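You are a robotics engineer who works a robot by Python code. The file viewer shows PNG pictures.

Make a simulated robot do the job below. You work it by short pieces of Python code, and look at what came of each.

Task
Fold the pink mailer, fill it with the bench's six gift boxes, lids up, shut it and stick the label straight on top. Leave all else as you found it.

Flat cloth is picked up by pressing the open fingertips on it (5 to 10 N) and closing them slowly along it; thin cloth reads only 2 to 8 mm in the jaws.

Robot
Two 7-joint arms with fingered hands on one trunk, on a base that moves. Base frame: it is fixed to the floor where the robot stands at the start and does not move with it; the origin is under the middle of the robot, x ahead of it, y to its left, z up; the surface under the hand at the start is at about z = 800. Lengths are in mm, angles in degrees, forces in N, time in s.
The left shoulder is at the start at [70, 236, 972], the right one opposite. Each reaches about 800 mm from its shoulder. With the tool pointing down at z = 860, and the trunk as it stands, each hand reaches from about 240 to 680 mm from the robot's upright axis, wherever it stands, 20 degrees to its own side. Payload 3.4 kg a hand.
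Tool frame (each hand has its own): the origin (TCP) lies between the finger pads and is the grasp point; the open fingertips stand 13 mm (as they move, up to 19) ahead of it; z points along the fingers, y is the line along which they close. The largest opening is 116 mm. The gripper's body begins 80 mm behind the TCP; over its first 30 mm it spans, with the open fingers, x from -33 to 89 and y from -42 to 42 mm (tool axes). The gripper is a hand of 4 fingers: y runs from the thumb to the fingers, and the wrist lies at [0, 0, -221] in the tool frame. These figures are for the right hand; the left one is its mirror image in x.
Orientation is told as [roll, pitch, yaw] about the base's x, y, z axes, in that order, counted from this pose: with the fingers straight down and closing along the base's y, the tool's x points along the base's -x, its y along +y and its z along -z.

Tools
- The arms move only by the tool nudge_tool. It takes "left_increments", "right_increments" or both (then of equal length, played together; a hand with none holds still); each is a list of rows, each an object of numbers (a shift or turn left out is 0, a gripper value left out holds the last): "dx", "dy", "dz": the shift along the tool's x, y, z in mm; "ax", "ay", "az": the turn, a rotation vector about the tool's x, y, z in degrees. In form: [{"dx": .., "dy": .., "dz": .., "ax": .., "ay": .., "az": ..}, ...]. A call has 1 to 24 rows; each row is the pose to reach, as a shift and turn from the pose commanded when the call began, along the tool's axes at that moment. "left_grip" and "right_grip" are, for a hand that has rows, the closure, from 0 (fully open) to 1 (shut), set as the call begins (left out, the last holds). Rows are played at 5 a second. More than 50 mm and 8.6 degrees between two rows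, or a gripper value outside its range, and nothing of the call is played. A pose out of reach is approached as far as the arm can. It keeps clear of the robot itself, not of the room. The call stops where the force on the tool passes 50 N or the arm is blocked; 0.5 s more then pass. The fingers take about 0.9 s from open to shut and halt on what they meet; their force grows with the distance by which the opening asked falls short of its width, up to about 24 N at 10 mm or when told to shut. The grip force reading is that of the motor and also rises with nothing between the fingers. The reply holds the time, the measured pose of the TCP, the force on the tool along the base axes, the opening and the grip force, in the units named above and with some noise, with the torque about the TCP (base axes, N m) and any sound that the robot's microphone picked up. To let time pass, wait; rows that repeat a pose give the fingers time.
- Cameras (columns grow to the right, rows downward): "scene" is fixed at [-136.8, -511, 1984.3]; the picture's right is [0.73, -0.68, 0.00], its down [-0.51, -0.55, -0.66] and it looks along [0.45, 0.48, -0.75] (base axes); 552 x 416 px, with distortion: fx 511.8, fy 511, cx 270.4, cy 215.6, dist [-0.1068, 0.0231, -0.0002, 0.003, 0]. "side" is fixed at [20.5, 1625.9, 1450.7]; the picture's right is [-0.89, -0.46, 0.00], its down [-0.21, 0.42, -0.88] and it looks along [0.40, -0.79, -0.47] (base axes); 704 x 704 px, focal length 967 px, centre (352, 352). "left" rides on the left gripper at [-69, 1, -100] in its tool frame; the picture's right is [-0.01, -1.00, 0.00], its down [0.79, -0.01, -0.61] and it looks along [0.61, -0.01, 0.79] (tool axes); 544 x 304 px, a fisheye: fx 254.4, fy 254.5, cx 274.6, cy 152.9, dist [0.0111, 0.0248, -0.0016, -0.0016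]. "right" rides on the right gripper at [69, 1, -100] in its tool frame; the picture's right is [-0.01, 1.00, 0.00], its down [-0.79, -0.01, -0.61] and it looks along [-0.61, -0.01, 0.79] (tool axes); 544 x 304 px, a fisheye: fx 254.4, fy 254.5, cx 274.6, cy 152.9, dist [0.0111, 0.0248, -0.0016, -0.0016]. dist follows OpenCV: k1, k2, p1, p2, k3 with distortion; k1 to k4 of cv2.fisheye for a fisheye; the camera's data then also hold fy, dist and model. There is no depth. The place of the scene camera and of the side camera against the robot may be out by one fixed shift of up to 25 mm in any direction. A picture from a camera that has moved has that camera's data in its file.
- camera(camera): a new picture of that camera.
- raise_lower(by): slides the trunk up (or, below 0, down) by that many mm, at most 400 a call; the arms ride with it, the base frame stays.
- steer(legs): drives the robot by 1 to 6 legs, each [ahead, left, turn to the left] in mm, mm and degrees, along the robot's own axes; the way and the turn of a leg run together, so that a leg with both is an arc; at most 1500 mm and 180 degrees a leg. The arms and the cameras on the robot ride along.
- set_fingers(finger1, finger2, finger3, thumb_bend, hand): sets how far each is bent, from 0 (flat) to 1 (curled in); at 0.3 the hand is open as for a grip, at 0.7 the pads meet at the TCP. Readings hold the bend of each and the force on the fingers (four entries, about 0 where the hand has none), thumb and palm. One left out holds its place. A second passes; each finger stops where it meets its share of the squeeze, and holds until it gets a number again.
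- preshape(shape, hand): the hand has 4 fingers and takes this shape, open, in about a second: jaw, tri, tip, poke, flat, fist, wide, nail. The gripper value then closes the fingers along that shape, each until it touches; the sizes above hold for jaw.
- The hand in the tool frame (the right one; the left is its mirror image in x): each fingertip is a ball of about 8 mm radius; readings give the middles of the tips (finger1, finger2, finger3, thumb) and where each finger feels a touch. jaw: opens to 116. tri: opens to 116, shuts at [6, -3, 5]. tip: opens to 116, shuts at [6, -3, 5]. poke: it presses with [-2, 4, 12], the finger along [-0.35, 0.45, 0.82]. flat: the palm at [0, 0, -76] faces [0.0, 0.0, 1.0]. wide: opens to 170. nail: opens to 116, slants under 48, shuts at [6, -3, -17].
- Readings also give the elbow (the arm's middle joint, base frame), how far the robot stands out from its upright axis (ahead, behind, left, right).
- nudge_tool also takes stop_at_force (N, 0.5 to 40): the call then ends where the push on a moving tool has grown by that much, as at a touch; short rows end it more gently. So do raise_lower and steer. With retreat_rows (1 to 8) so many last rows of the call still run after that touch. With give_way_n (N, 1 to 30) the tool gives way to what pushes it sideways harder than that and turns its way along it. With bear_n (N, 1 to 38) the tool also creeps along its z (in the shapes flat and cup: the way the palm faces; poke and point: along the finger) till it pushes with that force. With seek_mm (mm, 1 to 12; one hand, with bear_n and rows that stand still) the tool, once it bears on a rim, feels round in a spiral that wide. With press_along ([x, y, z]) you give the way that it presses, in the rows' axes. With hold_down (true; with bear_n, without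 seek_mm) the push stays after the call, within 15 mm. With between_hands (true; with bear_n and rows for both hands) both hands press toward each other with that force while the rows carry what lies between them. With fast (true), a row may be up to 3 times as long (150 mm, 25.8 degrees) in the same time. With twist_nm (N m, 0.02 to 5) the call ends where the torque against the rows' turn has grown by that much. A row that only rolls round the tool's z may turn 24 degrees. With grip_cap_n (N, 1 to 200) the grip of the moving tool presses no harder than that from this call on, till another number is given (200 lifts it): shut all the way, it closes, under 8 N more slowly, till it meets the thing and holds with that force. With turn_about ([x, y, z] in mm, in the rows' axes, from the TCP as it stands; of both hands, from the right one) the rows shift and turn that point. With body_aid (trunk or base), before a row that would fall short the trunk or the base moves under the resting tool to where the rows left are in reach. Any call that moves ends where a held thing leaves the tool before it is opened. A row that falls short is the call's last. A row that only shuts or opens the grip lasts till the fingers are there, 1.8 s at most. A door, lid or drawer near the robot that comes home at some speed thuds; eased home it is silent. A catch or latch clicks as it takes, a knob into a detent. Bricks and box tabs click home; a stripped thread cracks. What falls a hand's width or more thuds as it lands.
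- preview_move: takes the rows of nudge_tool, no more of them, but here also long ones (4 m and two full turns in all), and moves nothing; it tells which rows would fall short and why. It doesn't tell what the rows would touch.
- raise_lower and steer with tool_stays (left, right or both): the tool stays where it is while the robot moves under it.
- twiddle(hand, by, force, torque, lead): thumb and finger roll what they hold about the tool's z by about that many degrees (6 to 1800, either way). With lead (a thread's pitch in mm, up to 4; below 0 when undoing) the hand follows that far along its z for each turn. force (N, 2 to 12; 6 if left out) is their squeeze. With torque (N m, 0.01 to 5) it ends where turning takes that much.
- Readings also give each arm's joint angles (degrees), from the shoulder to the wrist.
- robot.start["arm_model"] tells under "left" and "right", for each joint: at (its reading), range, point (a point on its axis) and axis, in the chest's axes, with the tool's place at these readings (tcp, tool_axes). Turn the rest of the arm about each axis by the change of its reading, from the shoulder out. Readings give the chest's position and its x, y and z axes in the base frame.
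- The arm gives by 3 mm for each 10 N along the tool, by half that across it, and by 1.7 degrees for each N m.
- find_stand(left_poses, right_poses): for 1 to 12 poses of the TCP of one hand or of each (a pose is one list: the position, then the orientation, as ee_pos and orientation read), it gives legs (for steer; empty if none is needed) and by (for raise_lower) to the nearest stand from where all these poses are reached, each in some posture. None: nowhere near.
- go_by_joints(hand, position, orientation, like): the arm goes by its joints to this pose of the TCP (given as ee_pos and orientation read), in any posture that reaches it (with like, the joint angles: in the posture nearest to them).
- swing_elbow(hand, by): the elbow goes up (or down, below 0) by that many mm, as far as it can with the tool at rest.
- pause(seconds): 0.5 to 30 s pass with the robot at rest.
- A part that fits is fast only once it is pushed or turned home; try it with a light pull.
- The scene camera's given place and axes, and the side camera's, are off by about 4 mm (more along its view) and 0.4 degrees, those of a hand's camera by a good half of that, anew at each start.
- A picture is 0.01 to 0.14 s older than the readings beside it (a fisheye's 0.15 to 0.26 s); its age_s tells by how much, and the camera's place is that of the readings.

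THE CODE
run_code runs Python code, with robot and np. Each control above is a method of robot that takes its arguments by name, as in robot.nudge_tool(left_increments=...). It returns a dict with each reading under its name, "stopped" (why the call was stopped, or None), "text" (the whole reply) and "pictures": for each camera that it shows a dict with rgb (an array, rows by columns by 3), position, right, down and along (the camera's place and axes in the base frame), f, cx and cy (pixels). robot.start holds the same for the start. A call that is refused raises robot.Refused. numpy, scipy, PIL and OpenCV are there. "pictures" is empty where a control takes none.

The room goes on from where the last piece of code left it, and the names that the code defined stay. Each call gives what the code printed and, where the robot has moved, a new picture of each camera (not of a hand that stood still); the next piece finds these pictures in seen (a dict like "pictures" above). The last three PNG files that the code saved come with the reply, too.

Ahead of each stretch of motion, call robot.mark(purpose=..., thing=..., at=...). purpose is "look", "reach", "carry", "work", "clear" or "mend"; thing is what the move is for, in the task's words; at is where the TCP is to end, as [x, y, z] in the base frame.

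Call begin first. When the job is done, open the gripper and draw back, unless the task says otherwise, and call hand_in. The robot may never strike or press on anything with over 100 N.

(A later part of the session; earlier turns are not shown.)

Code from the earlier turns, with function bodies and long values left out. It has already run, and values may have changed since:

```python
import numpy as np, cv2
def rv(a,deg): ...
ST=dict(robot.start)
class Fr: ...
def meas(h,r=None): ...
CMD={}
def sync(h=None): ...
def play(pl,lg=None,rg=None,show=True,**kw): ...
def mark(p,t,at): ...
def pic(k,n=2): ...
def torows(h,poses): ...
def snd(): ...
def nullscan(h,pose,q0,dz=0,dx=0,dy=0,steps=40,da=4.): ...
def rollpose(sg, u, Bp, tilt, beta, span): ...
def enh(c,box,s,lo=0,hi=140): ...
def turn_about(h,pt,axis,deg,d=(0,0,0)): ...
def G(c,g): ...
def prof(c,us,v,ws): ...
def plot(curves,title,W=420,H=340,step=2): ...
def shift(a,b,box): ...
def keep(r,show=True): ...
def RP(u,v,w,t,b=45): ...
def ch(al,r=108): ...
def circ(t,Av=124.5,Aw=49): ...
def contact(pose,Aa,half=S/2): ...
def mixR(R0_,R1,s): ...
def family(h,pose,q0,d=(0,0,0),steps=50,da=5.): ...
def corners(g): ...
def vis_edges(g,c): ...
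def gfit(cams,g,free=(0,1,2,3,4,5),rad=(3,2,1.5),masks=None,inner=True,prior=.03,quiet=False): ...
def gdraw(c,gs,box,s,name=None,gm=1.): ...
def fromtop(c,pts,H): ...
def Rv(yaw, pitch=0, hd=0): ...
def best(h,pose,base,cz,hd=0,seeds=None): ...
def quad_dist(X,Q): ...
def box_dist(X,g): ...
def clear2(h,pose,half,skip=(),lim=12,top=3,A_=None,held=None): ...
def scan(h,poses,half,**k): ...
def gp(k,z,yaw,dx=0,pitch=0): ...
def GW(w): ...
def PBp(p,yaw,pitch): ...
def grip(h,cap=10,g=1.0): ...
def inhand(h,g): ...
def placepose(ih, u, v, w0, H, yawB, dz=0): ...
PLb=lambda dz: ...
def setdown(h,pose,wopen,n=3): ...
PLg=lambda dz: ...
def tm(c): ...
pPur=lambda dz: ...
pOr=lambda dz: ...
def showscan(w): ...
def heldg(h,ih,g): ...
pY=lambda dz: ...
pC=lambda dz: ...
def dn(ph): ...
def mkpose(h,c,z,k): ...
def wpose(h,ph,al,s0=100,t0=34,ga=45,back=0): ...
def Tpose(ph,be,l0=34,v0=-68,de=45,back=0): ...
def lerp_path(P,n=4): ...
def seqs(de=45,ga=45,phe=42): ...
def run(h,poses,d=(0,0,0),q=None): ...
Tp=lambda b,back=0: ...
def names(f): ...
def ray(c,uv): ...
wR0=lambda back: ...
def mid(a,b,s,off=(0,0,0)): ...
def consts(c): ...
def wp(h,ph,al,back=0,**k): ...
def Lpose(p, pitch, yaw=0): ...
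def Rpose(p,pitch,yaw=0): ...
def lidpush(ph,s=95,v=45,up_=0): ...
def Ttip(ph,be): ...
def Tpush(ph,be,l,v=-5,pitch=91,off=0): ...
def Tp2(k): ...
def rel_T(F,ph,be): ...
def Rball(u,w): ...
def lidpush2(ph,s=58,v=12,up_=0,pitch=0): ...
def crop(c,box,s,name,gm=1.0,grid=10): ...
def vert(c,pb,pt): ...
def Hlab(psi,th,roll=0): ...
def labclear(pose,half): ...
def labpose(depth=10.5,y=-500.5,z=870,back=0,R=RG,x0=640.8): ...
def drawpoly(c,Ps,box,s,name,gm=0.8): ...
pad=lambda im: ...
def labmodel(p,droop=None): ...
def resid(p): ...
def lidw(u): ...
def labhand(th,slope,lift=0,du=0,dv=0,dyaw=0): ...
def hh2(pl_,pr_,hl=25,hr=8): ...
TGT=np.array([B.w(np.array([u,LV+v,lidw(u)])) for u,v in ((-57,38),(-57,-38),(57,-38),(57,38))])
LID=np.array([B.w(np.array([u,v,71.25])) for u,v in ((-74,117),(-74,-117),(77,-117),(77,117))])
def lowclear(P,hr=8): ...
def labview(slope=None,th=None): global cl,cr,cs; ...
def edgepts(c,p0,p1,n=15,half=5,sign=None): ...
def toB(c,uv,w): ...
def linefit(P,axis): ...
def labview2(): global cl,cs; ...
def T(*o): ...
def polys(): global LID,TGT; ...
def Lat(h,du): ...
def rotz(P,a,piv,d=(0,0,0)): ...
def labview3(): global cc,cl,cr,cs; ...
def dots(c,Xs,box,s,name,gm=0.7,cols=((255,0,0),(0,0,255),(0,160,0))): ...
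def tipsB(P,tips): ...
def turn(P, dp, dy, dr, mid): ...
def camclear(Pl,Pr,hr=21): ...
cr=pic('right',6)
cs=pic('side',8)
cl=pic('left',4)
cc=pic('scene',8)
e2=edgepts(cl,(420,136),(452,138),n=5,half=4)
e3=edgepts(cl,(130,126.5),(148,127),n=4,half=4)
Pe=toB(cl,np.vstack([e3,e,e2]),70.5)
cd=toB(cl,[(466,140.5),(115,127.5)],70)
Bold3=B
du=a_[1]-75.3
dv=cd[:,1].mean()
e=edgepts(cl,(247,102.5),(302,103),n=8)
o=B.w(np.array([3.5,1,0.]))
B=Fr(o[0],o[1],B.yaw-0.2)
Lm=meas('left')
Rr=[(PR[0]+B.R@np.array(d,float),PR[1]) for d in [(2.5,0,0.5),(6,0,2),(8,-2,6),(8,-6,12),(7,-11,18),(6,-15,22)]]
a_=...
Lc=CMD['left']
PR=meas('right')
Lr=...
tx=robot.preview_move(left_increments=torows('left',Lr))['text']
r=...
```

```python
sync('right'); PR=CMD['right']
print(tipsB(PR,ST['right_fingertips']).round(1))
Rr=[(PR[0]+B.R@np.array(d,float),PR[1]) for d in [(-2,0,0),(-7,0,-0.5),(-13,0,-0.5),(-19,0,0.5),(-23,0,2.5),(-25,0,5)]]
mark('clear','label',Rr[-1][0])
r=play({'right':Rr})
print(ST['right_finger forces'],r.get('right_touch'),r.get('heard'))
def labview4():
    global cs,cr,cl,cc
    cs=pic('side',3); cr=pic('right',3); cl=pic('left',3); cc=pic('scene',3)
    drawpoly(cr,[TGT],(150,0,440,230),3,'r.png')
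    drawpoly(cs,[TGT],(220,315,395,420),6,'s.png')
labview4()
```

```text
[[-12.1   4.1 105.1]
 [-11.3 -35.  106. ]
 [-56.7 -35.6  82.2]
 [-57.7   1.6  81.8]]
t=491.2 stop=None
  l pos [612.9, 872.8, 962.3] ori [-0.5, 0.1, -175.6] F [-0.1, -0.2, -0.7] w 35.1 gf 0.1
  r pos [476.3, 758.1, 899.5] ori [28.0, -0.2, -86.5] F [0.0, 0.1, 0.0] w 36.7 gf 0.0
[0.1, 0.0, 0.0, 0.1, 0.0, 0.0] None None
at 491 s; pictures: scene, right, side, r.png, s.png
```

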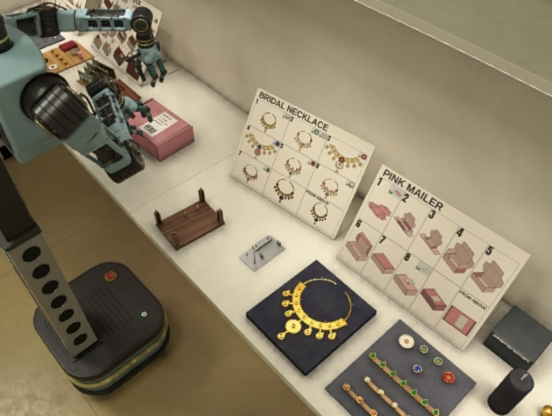

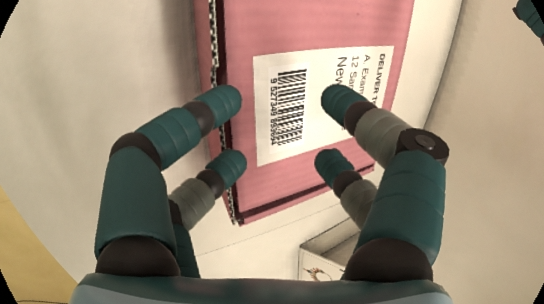

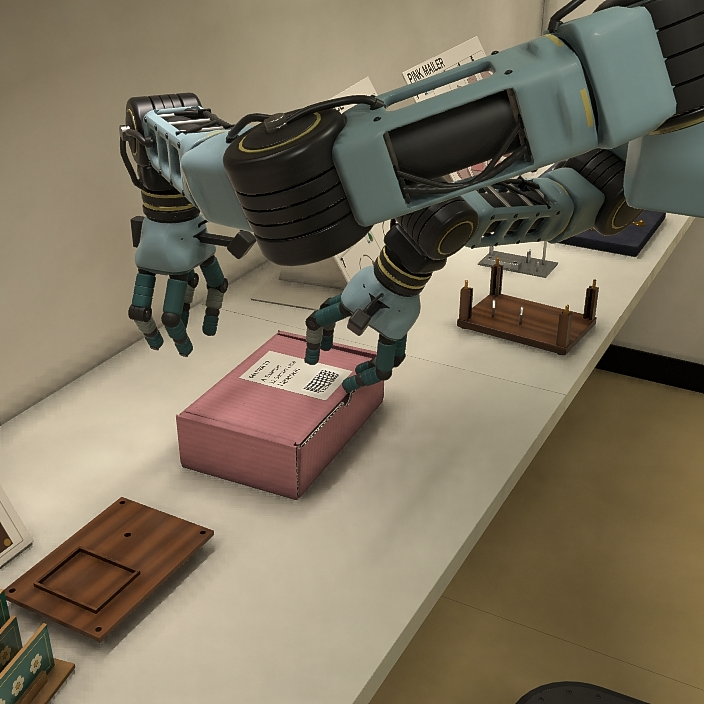

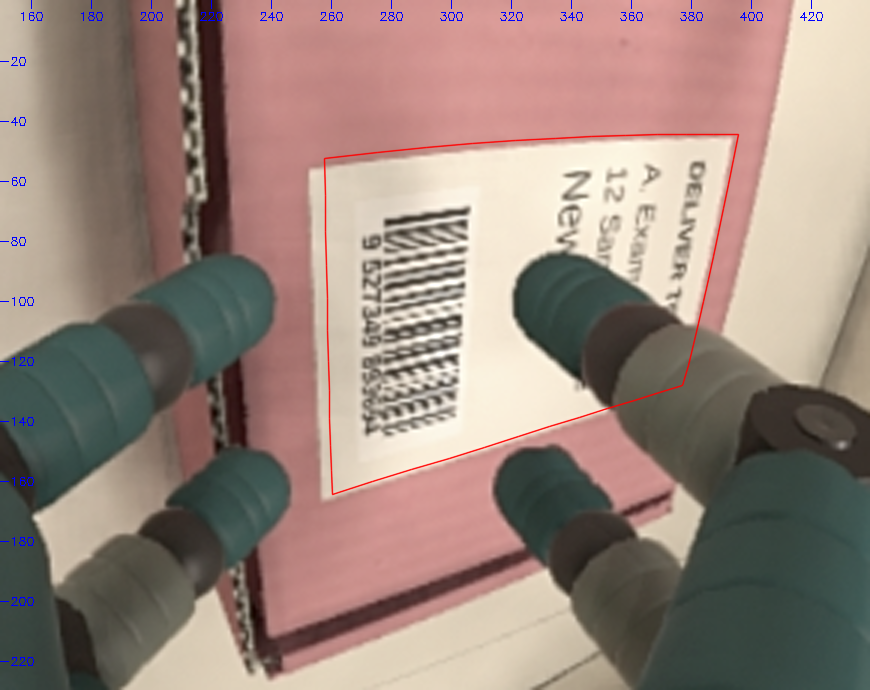

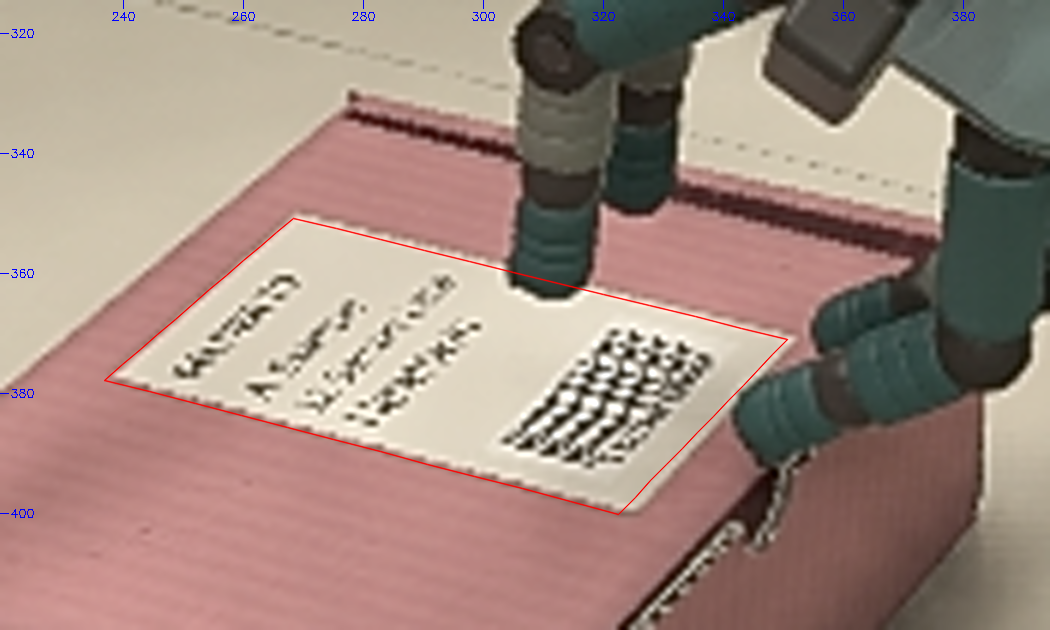

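```python
sync('right'); PR=CMD['right']
Rp=B.R@rv((0,1,0),-1.0)@np.array([[0,1,0],[1,0,0],[0,0,-1.]])
print(np.linalg.det(Rp),(B.R.T@Rp).round(3))
def RP(u,v,h): return (B.w(np.array([u,v,lidw(u)+14.6+h])),Rp)
H1=RP(-23,-11,7)
fr=[0.08,0.28,0.52,0.76,0.93]
Rr=[(PR[0]+(H1[0]-PR[0])*f+[0,0,6*np.sin(np.pi*f)],mixR(PR[1],Rp,min(1,f*1.07))) for f in fr]+[RP(-23,-11,h) for h in (4,0.5,-2.5,-5,-5,-5)]
for p in Rr: print(tipsB(p,ST['right_fingertips'])[:,2].round(0),hh2(meas('left'),p,25,31)[0])
print(hh2(meas('left'),RP(12,-11,0),25,31))
tx=robot.preview_move(right_increments=torows('right',Rr))['text']; print(tx[:160])
if tx.startswith('every row'):
    mark('work','label',RP(-23,-11,-1)[0])
    r=play({'right':Rr})
    print(ST['right_finger forces'],r.get('right_touch'),r.get('right_mean force'),B.l(meas('right')[0]).round(1),r.get('heard'))
    print(tipsB(meas('right'),ST['right_fingertips']).round(1))
    labview4()
```

```text
0.9999999999999999 [[ 0.     1.     0.017]
 [ 1.     0.     0.   ]
 [ 0.     0.017 -1.   ]]
[109. 110.  88.  87.] 77.7
[107. 108.  91.  90.] 66.5
[103. 104.  92.  92.] 56.5
[95. 96. 91. 90.] 45.3
[88. 89. 88. 88.] 38.0
[83. 84. 83. 83.] 35.1
[80. 80. 80. 80.] 35.3
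[77. 77. 77. 77.] 35.1
[74. 75. 74. 74.] 35.0
[74. 75. 74. 74.] 35.0
[74. 75. 74. 74.] 35.0
(np.float64(9.6), 'f1_7', 'body')
every row is in reach
right fingertips at the last pose, as now bent (base frame): [[552.0, 787.0, 876.0], [554.0, 749.0, 876.0], [502.0, 747.0, 876.0], [501.0,
t=494.1 stop=None
  l pos [612.4, 872.2, 963.1] ori [-0.5, 0.2, -175.5] F [1.0, 0.1, -0.4] w 35.1 gf 0.0
  r pos [522.0, 769.1, 882.2] ori [1.4, 0.0, -87.7] F [-2.3, -0.2, 8.8] w 37.6 gf 4.4
[2.0, 2.0, 2.9, 0.1, 1.4, 0.0] [[17.3, 35.7, 14.2], [-19.2, 36.1, 14.0], [-18.9, -22.5, 13.9], [19.9, -21.5, 13.9]] [-1.14, -0.58, 6.73] [-21.3  -7.9  82.2] None
[[ 11.8  11.   78.2]
 [ 10.4 -27.5  78.2]
 [-41.5 -27.2  76.4]
 [-41.3  10.1  77. ]]
at 494 s; pictures: scene, right, side, r.png, s.png
```

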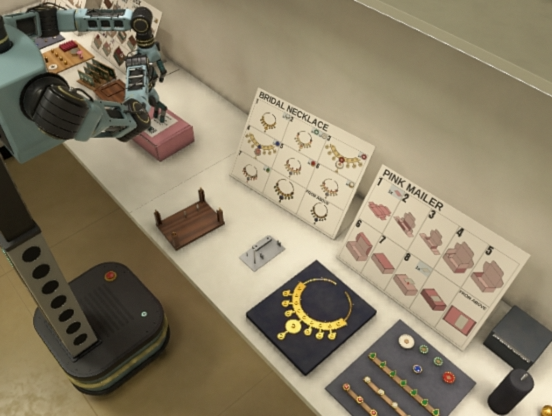

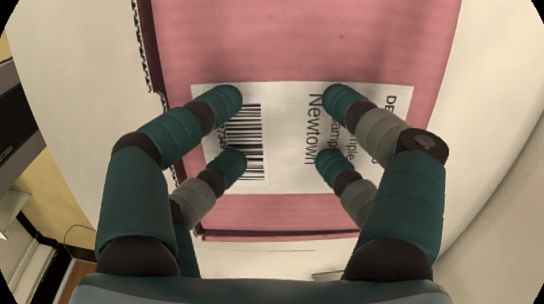

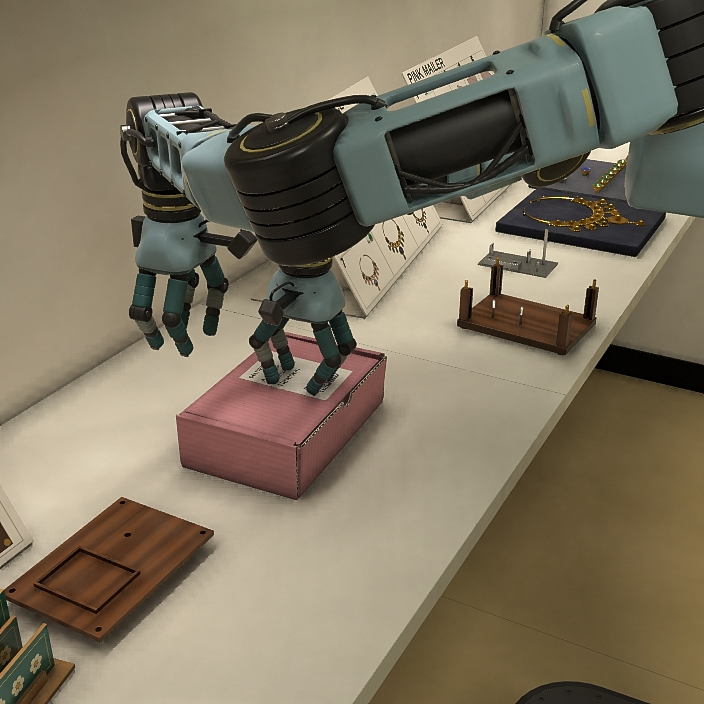

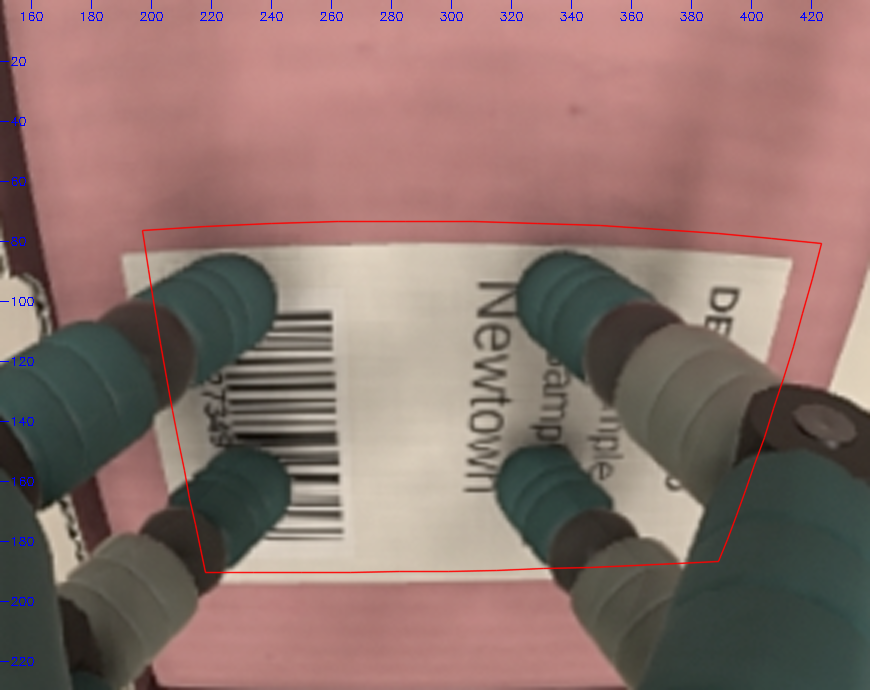

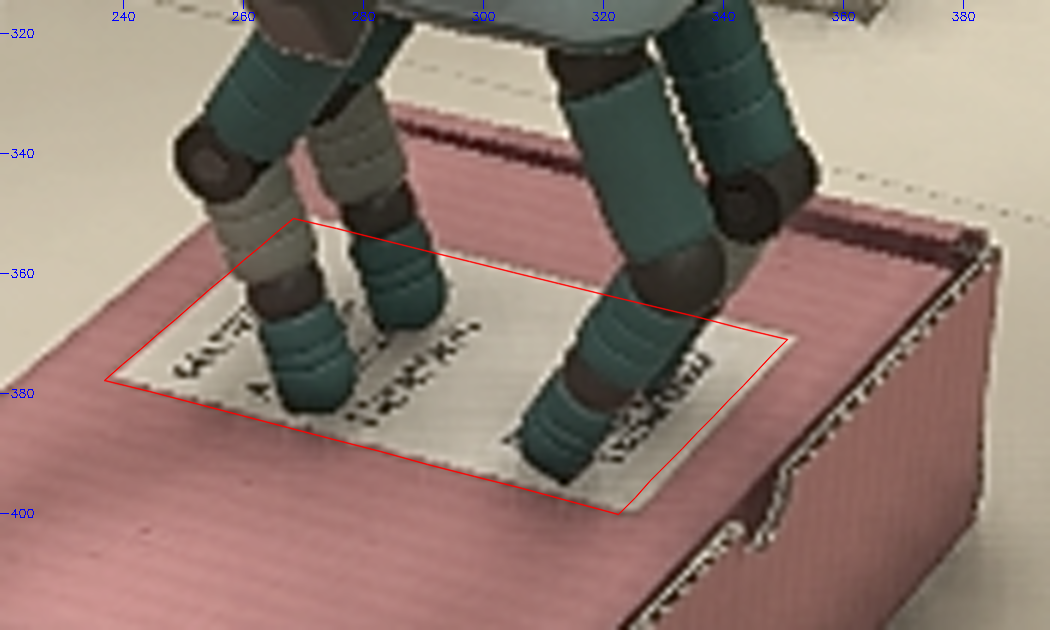

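```python
Rr=[RP(-23,-11,h) for h in (-7.5,-9.5,-9.5,-9.5,-9.5)]
mark('work','label',RP(-23,-11,-2)[0])
r=play({'right':Rr}); print(ST['right_finger forces'],r.get('right_mean force'),B.l(meas('right')[0]).round(1),r.get('heard'))
f1_=r.get('right_mean force',[0,0,0])[2]
if 12<f1_<30:
    Rr=[RP(-23,-11,-3),RP(-23,-12,3),RP(-23,-22,6),RP(-23,-32,3),RP(-23,-33,-2),RP(-23,-33,-6.5)]+[RP(-23,-33,-9.5)]*5
    mark('work','label',RP(-23,-31,-2)[0])
    r=play({'right':Rr}); print(ST['right_finger forces'],r.get('right_mean force'),B.l(meas('right')[0]).round(1),r.get('heard'))
    print(tipsB(meas('right'),ST['right_fingertips']).round(1))
    Rr=[RP(-23,-33,-3),RP(-22,-33,3),RP(-8,-33,7),RP(6,-33,3),RP(7,-33,-2),RP(7,-33,-6.5)]+[RP(7,-33,-9.5)]*5
    print(hh2(meas('left'),RP(7,-33,0),25,31))
    mark('work','label',RP(7,-31,-2)[0])
    r=play({'right':Rr}); print(ST['right_finger forces'],r.get('right_mean force'),B.l(meas('right')[0]).round(1),r.get('heard'))
    print(tipsB(meas('right'),ST['right_fingertips']).round(1))
labview4()
```

```text
t=495.3 stop=None
  l pos [612.0, 872.2, 963.2] ori [-0.5, 0.2, -175.5] F [0.2, -0.1, -0.2] w 35.1 gf 0.0
  r pos [522.1, 769.0, 881.9] ori [1.7, 0.3, -87.4] F [-2.0, -0.2, 15.3] w 37.4 gf 7.7
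[5.1, 5.2, 0.0, 0.1, 5.1, 0.0] [-1.46, 0.37, 14.76] [-21.2  -8.   81.9] None
t=496.4 stop=stopped in row 4 (right hand): the held thing left the tool; the commanded pose is now the measured one
  l pos [613.9, 872.8, 962.6] ori [-0.5, 0.1, -175.6] F [0.2, -0.6, 0.3] w 35.1 gf 0.0
  r pos [521.7, 764.9, 885.7] ori [1.0, 0.1, -87.8] F [-0.6, 0.0, -0.6] w 37.4 gf 0.0
  >> stopped in row 4 (right hand): the held thing left the tool; the commanded pose is now the measured one
[0.0, 0.0, 0.0, 0.0, 0.0, 0.0] None [-21.7 -12.1  85.7] None
[[ 11.3   6.8  81.5]
 [ 11.3 -30.5  82.3]
 [-41.9 -31.8  81.3]
 [-41.    6.3  80. ]]
(np.float64(21.6), 'f1_7', 'cam')
t=499.2 stop=None
  l pos [613.3, 872.1, 963.6] ori [-0.5, 0.2, -175.5] F [0.4, -0.6, 0.1] w 35.1 gf 0.1
  r pos [552.0, 747.5, 882.9] ori [1.7, 0.2, -88.0] F [-1.8, -1.8, 15.6] w 36.5 gf 7.9
[3.4, 7.1, 0.0, 0.1, 4.9, 0.0] [-1.64, -2.89, 16.39] [  7.9 -30.6  82.9] None
[[ 39.2 -10.7  80. ]
 [ 40.  -49.8  80. ]
 [-11.6 -48.9  79. ]
 [-12.4 -12.7  78.3]]
at 499 s; pictures: scene, right, side, r.png, s.png
```

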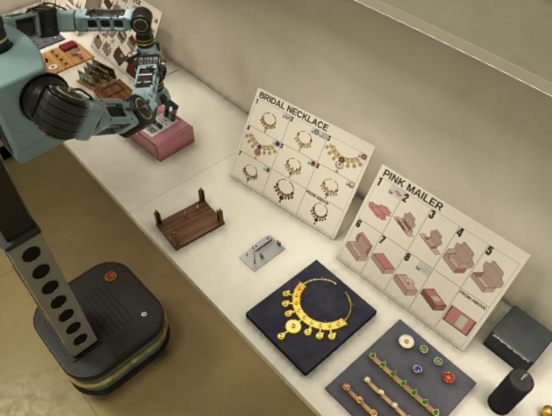

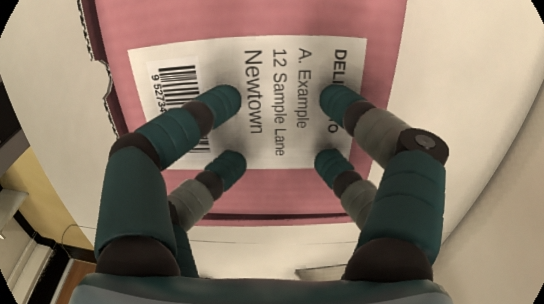

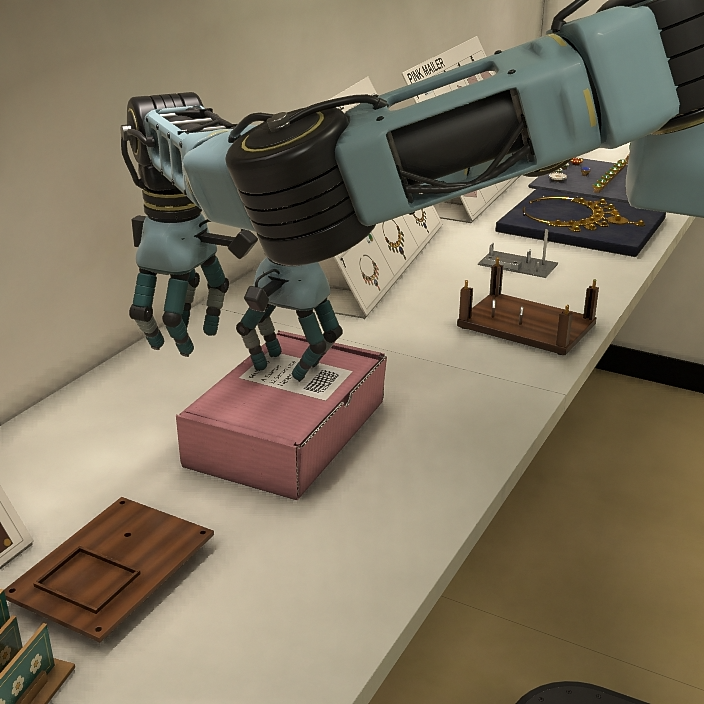

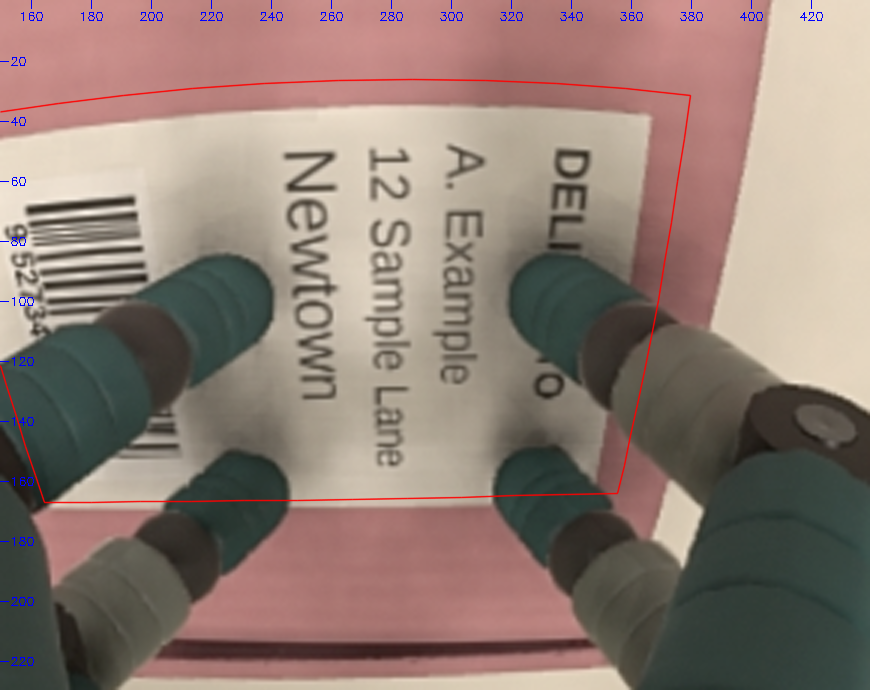

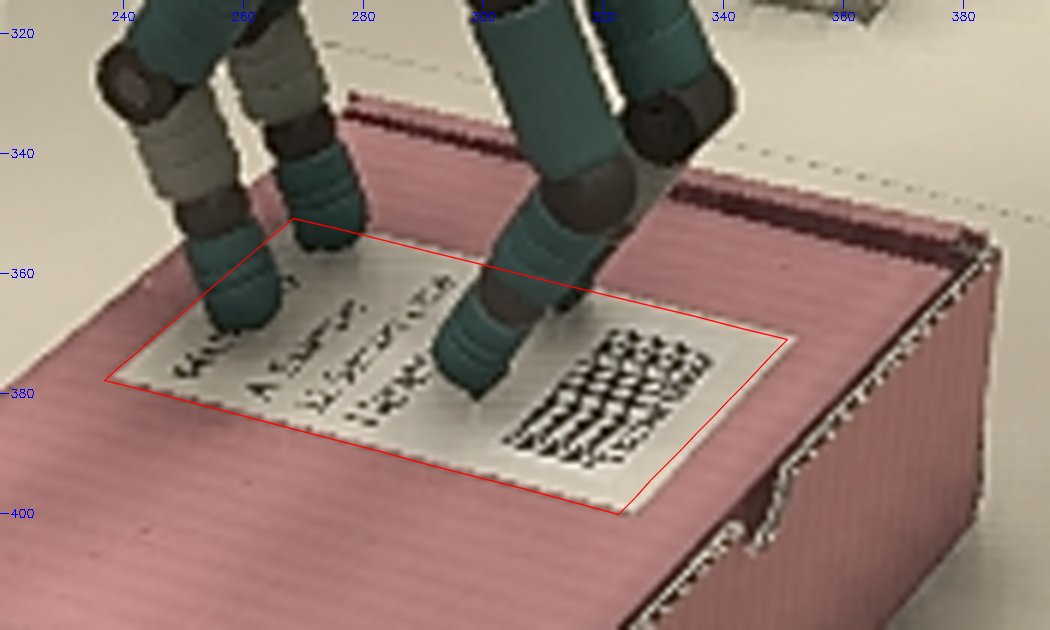

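```python
C0=CMD['right']; Rroll=B.R@rv((1,0,0),1.2)@B.R.T@C0[1]
def WP(du,dv,f=1): return (C0[0]+B.R@np.array([du,dv,du*np.tan(np.radians(1))]),mixR(C0[1],Rroll,f))
Rr=[WP(-1.5,0,0.4),WP(-5,0,0.8),WP(-10,0),WP(-16,0),WP(-22,0),WP(-27,0),WP(-31,0),WP(-33,0),WP(-33,0),WP(-33,0)]
mark('work','label',RP(-25,-31,-2)[0])
r=play({'right':Rr},bear_n=14)
print(ST['right_finger forces'],r.get('right_mean force'),B.l(meas('right')[0]).round(1),r.get('heard'))
print(tipsB(meas('right'),ST['right_fingertips']).round(1))
labview4()
```

```text
t=501.8 stop=None
  l pos [612.9, 872.3, 962.3] ori [-0.5, 0.1, -175.6] F [0.4, 0.8, -0.3] w 35.1 gf 0.0
  r pos [521.1, 746.7, 882.1] ori [1.8, 1.5, -88.0] F [2.9, 0.7, 13.9] w 40.2 gf 6.9
[0.0, 4.9, 0.0, 0.1, 9.0, 0.1] [4.26, -0.3, 14.44] [-23.  -30.2  82.1] None
[[  9.4 -11.4  78.6]
 [ 19.4 -49.4  79. ]
 [-42.5 -48.5  77.7]
 [-43.9  -9.9  77. ]]
at 502 s; pictures: scene, right, side, r.png, s.png
```

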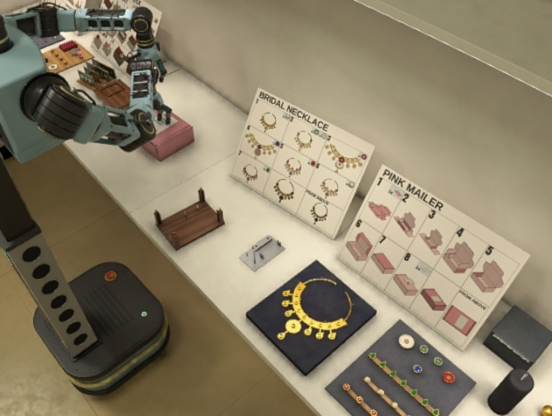

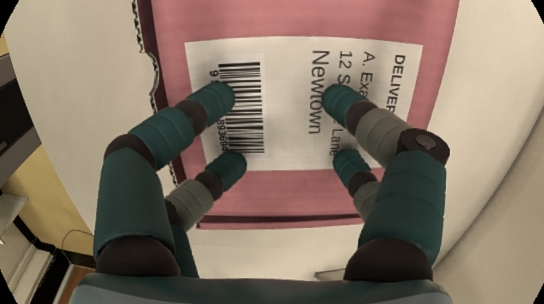

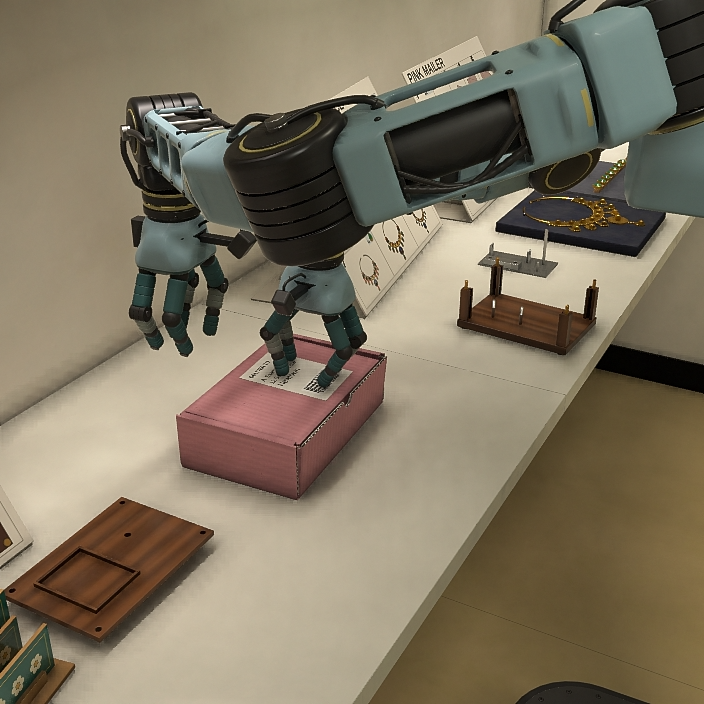

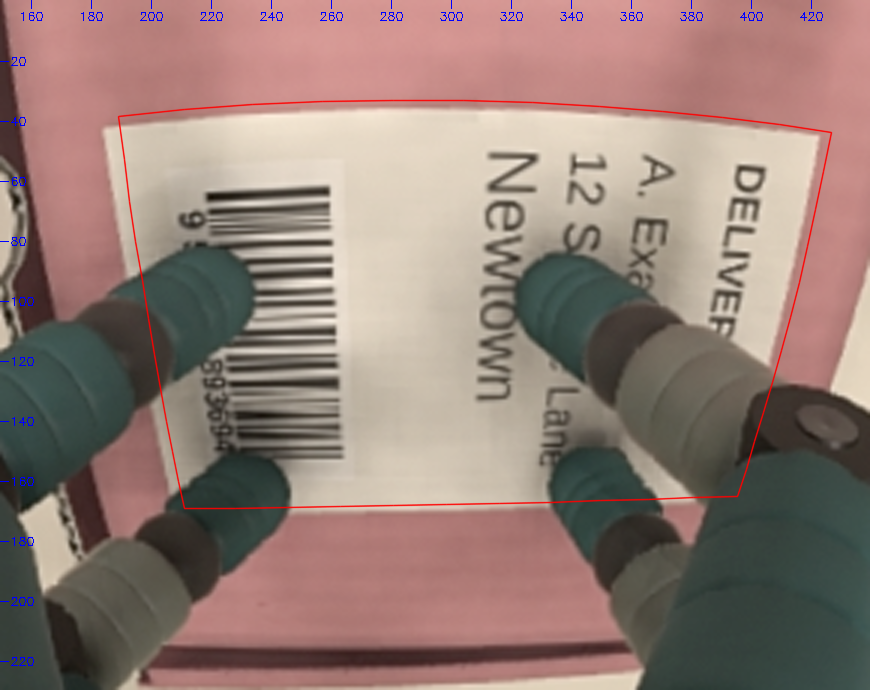

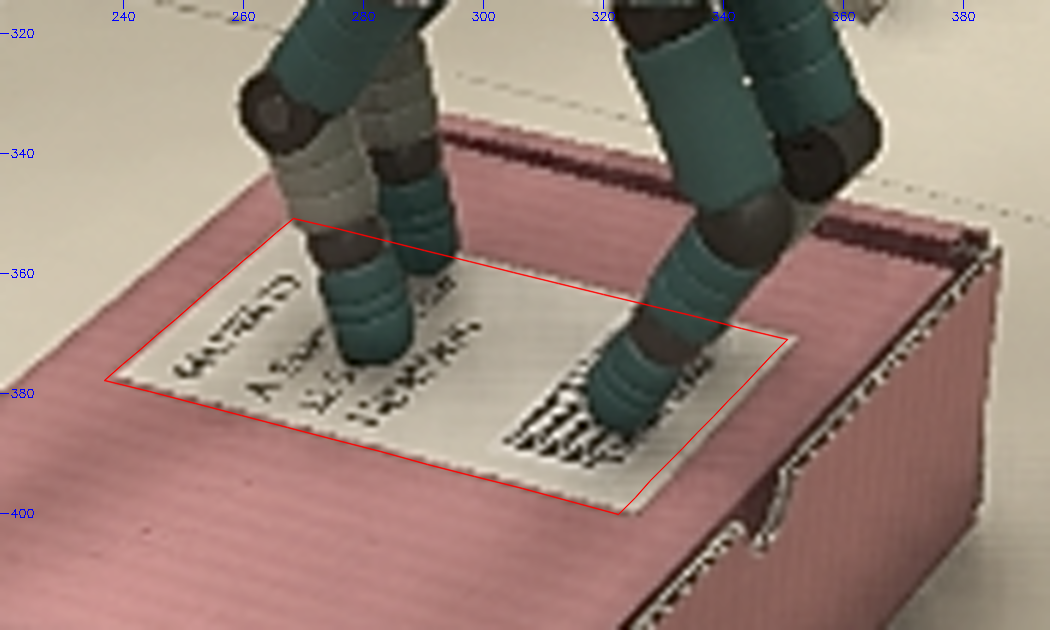

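```python
print(B.l(CMD['right'][0]).round(1))
C0=CMD['right']; Rlev=B.R@rv((1,0,0),-1.8)@B.R.T@C0[1]
Rr=[(C0[0]+B.R@np.array([0,dv,0.]),mixR(C0[1],Rlev,f)) for dv,f in [(-1.5,.3),(-6,.7),(-13,1),(-21,1),(-28,1),(-34,1),(-38,1),(-39,1),(-39,1),(-39,1)]]
mark('work','label',RP(-23,-68,-2)[0])
r=play({'right':Rr},bear_n=10)
print(ST['right_finger forces'],r.get('right_mean force'),B.l(meas('right')[0]).round(1),r.get('heard'))
print(tipsB(meas('right'),ST['right_fingertips']).round(1))
labview4()
```

```text
[-23.4 -30.3  77.9]
t=504.1 stop=None
  l pos [612.5, 872.7, 962.4] ori [-0.5, 0.2, -175.5] F [-0.3, -0.3, 0.1] w 35.1 gf 0.0
  r pos [520.1, 708.2, 881.3] ori [1.5, 0.1, -87.6] F [-1.0, 3.7, 10.5] w 36.4 gf 5.9
[4.4, 0.0, 0.1, 0.1, 6.5, 0.0] [-1.32, 3.19, 10.34] [-25.4 -68.7  81.3] None
[[  7.  -49.7  77.2]
 [  7.3 -87.7  76.8]
 [-44.9 -87.2  77.5]
 [-43.8 -51.2  76.4]]
at 504 s; pictures: scene, right, side, r.png, s.png
```

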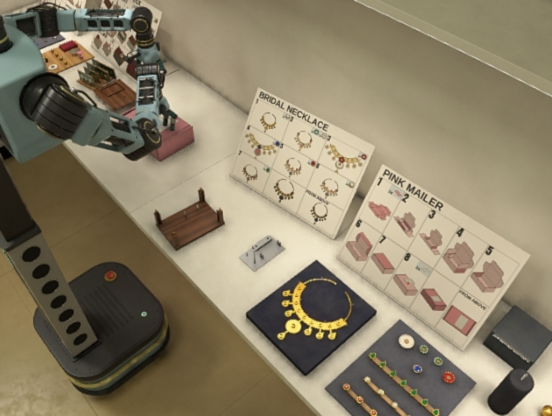

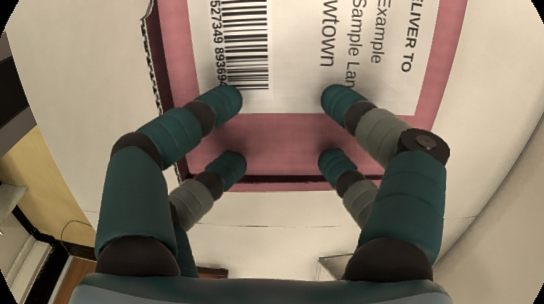

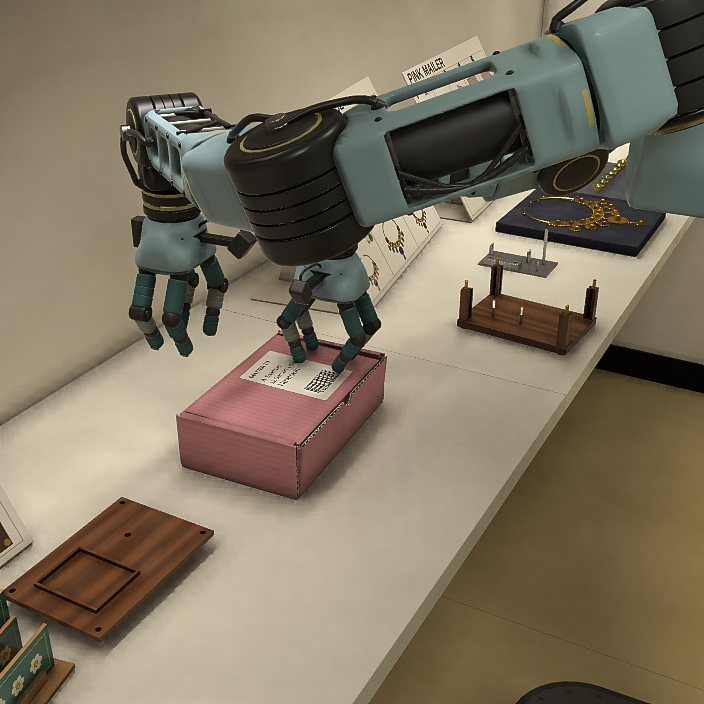

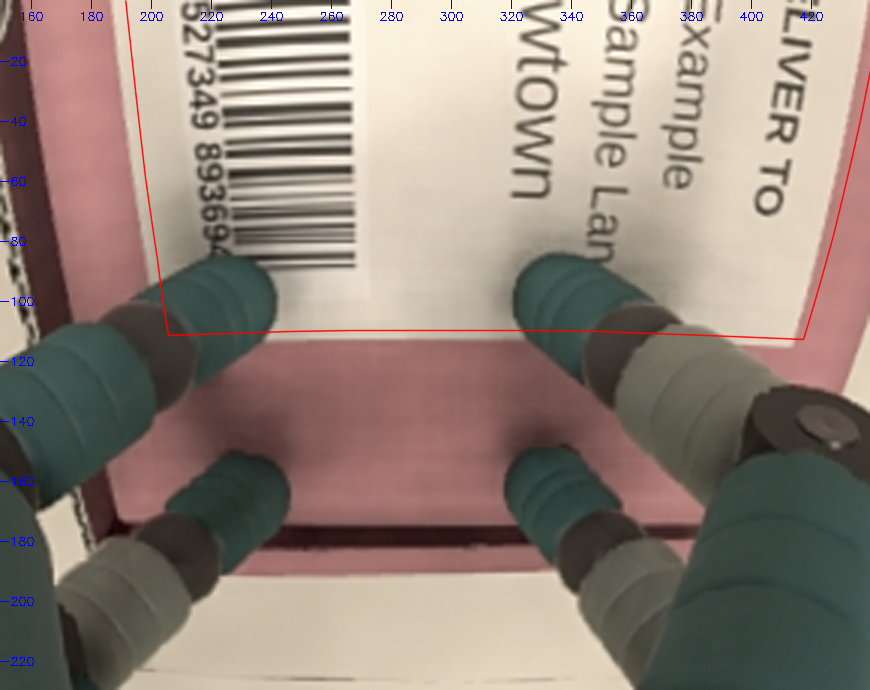

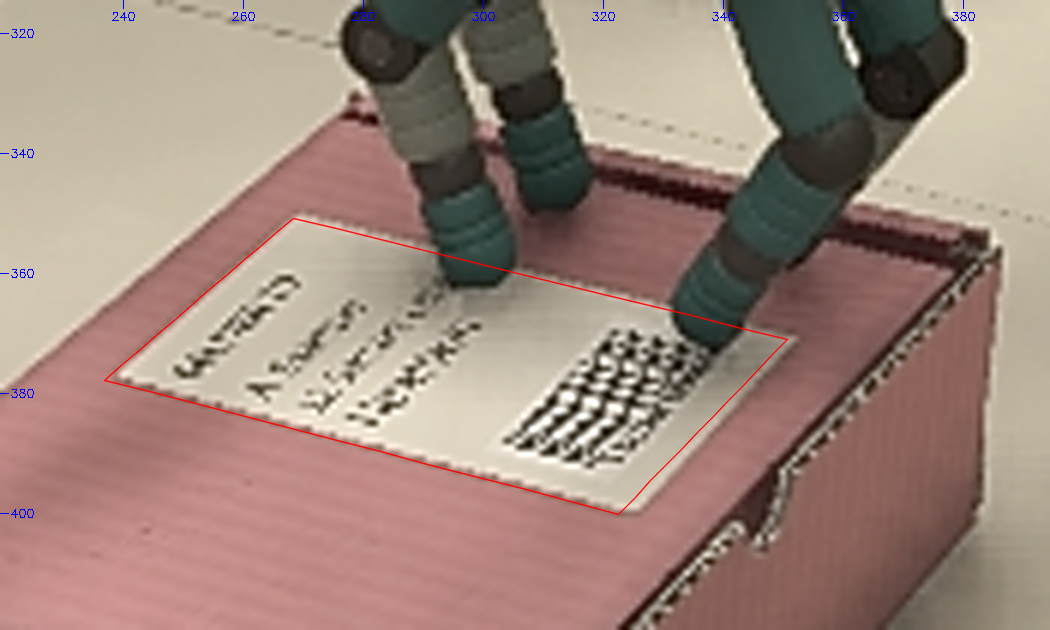

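```python
C0=CMD['right']; z0=meas('right')[0][2]
endR=B.w(np.array([-90,-150,195.])); endL=B.w(np.array([20,185,210.]))
mark('clear','label',endR)
top=np.array([C0[0][0],C0[0][1],z0+24])
r=play({'right':[(np.array([C0[0][0],C0[0][1],z]),C0[1]) for z in (z0+2,z0+12,z0+24)]})
if meas('right')[0][2]<z0+14:
    sync('right'); C1=CMD['right']
    r=play({'right':[(C1[0]+[0,0,h],C1[1]) for h in (8,20)]})
sync(); PR=CMD['right']; Lc=CMD['left']
fr=[(0.02,0.18),(0.12,0.42),(0.32,0.66),(0.58,0.84),(0.82,0.95),(0.96,0.99),(1,1)]
def arc(P,E): return [(np.r_[P[0][:2]+(E[:2]-P[0][:2])*a,P[0][2]+(E[2]-P[0][2])*b],P[1]) for a,b in fr]
Rr=arc(PR,endR); Lr=arc(Lc,endL)
print(B.l(PR[0]).round(1),[hh2(a_,b_,66,66)[0] for a_,b_ in zip(Lr,Rr)])
tx=robot.preview_move(left_increments=torows('left',Lr),right_increments=torows('right',Rr))['text']; print(tx[:120])
if tx.startswith('every row') and B.l(PR[0])[2]>95:
    r=play({'left':Lr,'right':Rr},lg=0,rg=0); print(r.get('heard'))
cs=pic('side',6); cr=pic('right',4); cl=pic('left',4); cc=pic('scene',6)
crop(cs,(165,310,400,510),5,'s.png',grid=20); crop(cr,(0,0,544,304),2,'r.png',grid=20); crop(cc,(100,80,220,170),9,'c.png',grid=20)
```

```text
t=505.1 stop=stopped in row 3 (right hand): the held thing left the tool; the commanded pose is now the measured one
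  l pos [613.4, 872.5, 962.1] ori [-0.5, 0.1, -175.6] F [0.5, 0.6, 1.4] w 35.1 gf 0.1
  r pos [520.0, 704.3, 888.7] ori [1.1, -0.3, -87.8] F [0.2, 0.6, 0.5] w 39.1 gf 0.1
  >> stopped in row 3 (right hand): the held thing left the tool; the commanded pose is now the measured one
t=506.0 stop=None
  l pos [613.2, 872.5, 962.1] ori [-0.5, 0.1, -175.5] F [-0.9, 0.5, 0.0] w 35.1 gf 0.1
  r pos [519.4, 704.9, 907.6] ori [1.3, -0.4, -87.7] F [0.4, 0.4, 0.6] w 39.1 gf 0.0
[-26.3 -71.9 107.6] [np.float64(61.1), np.float64(70.4), np.float64(93.3), np.float64(128.7), np.float64(164.4), np.float64(186.0), np.float64(192.2)]
every row is in reach
left fingertips at the last pose, as now bent (base frame): [[540.0, 937.0, 1007.0], [578.0, 940.0
t=507.7 stop=None
  l pos [555.3, 962.6, 1009.6] ori [-0.5, 0.2, -175.5] F [0.1, 1.2, 0.2] w 114.8 gf 0.1
  r pos [460.5, 622.4, 994.7] ori [1.4, -0.4, -87.7] F [0.3, -0.3, 0.6] w 115.0 gf 0.0
None
at 508 s; pictures: scene, right, left, side, s.png, r.png, c.png
```

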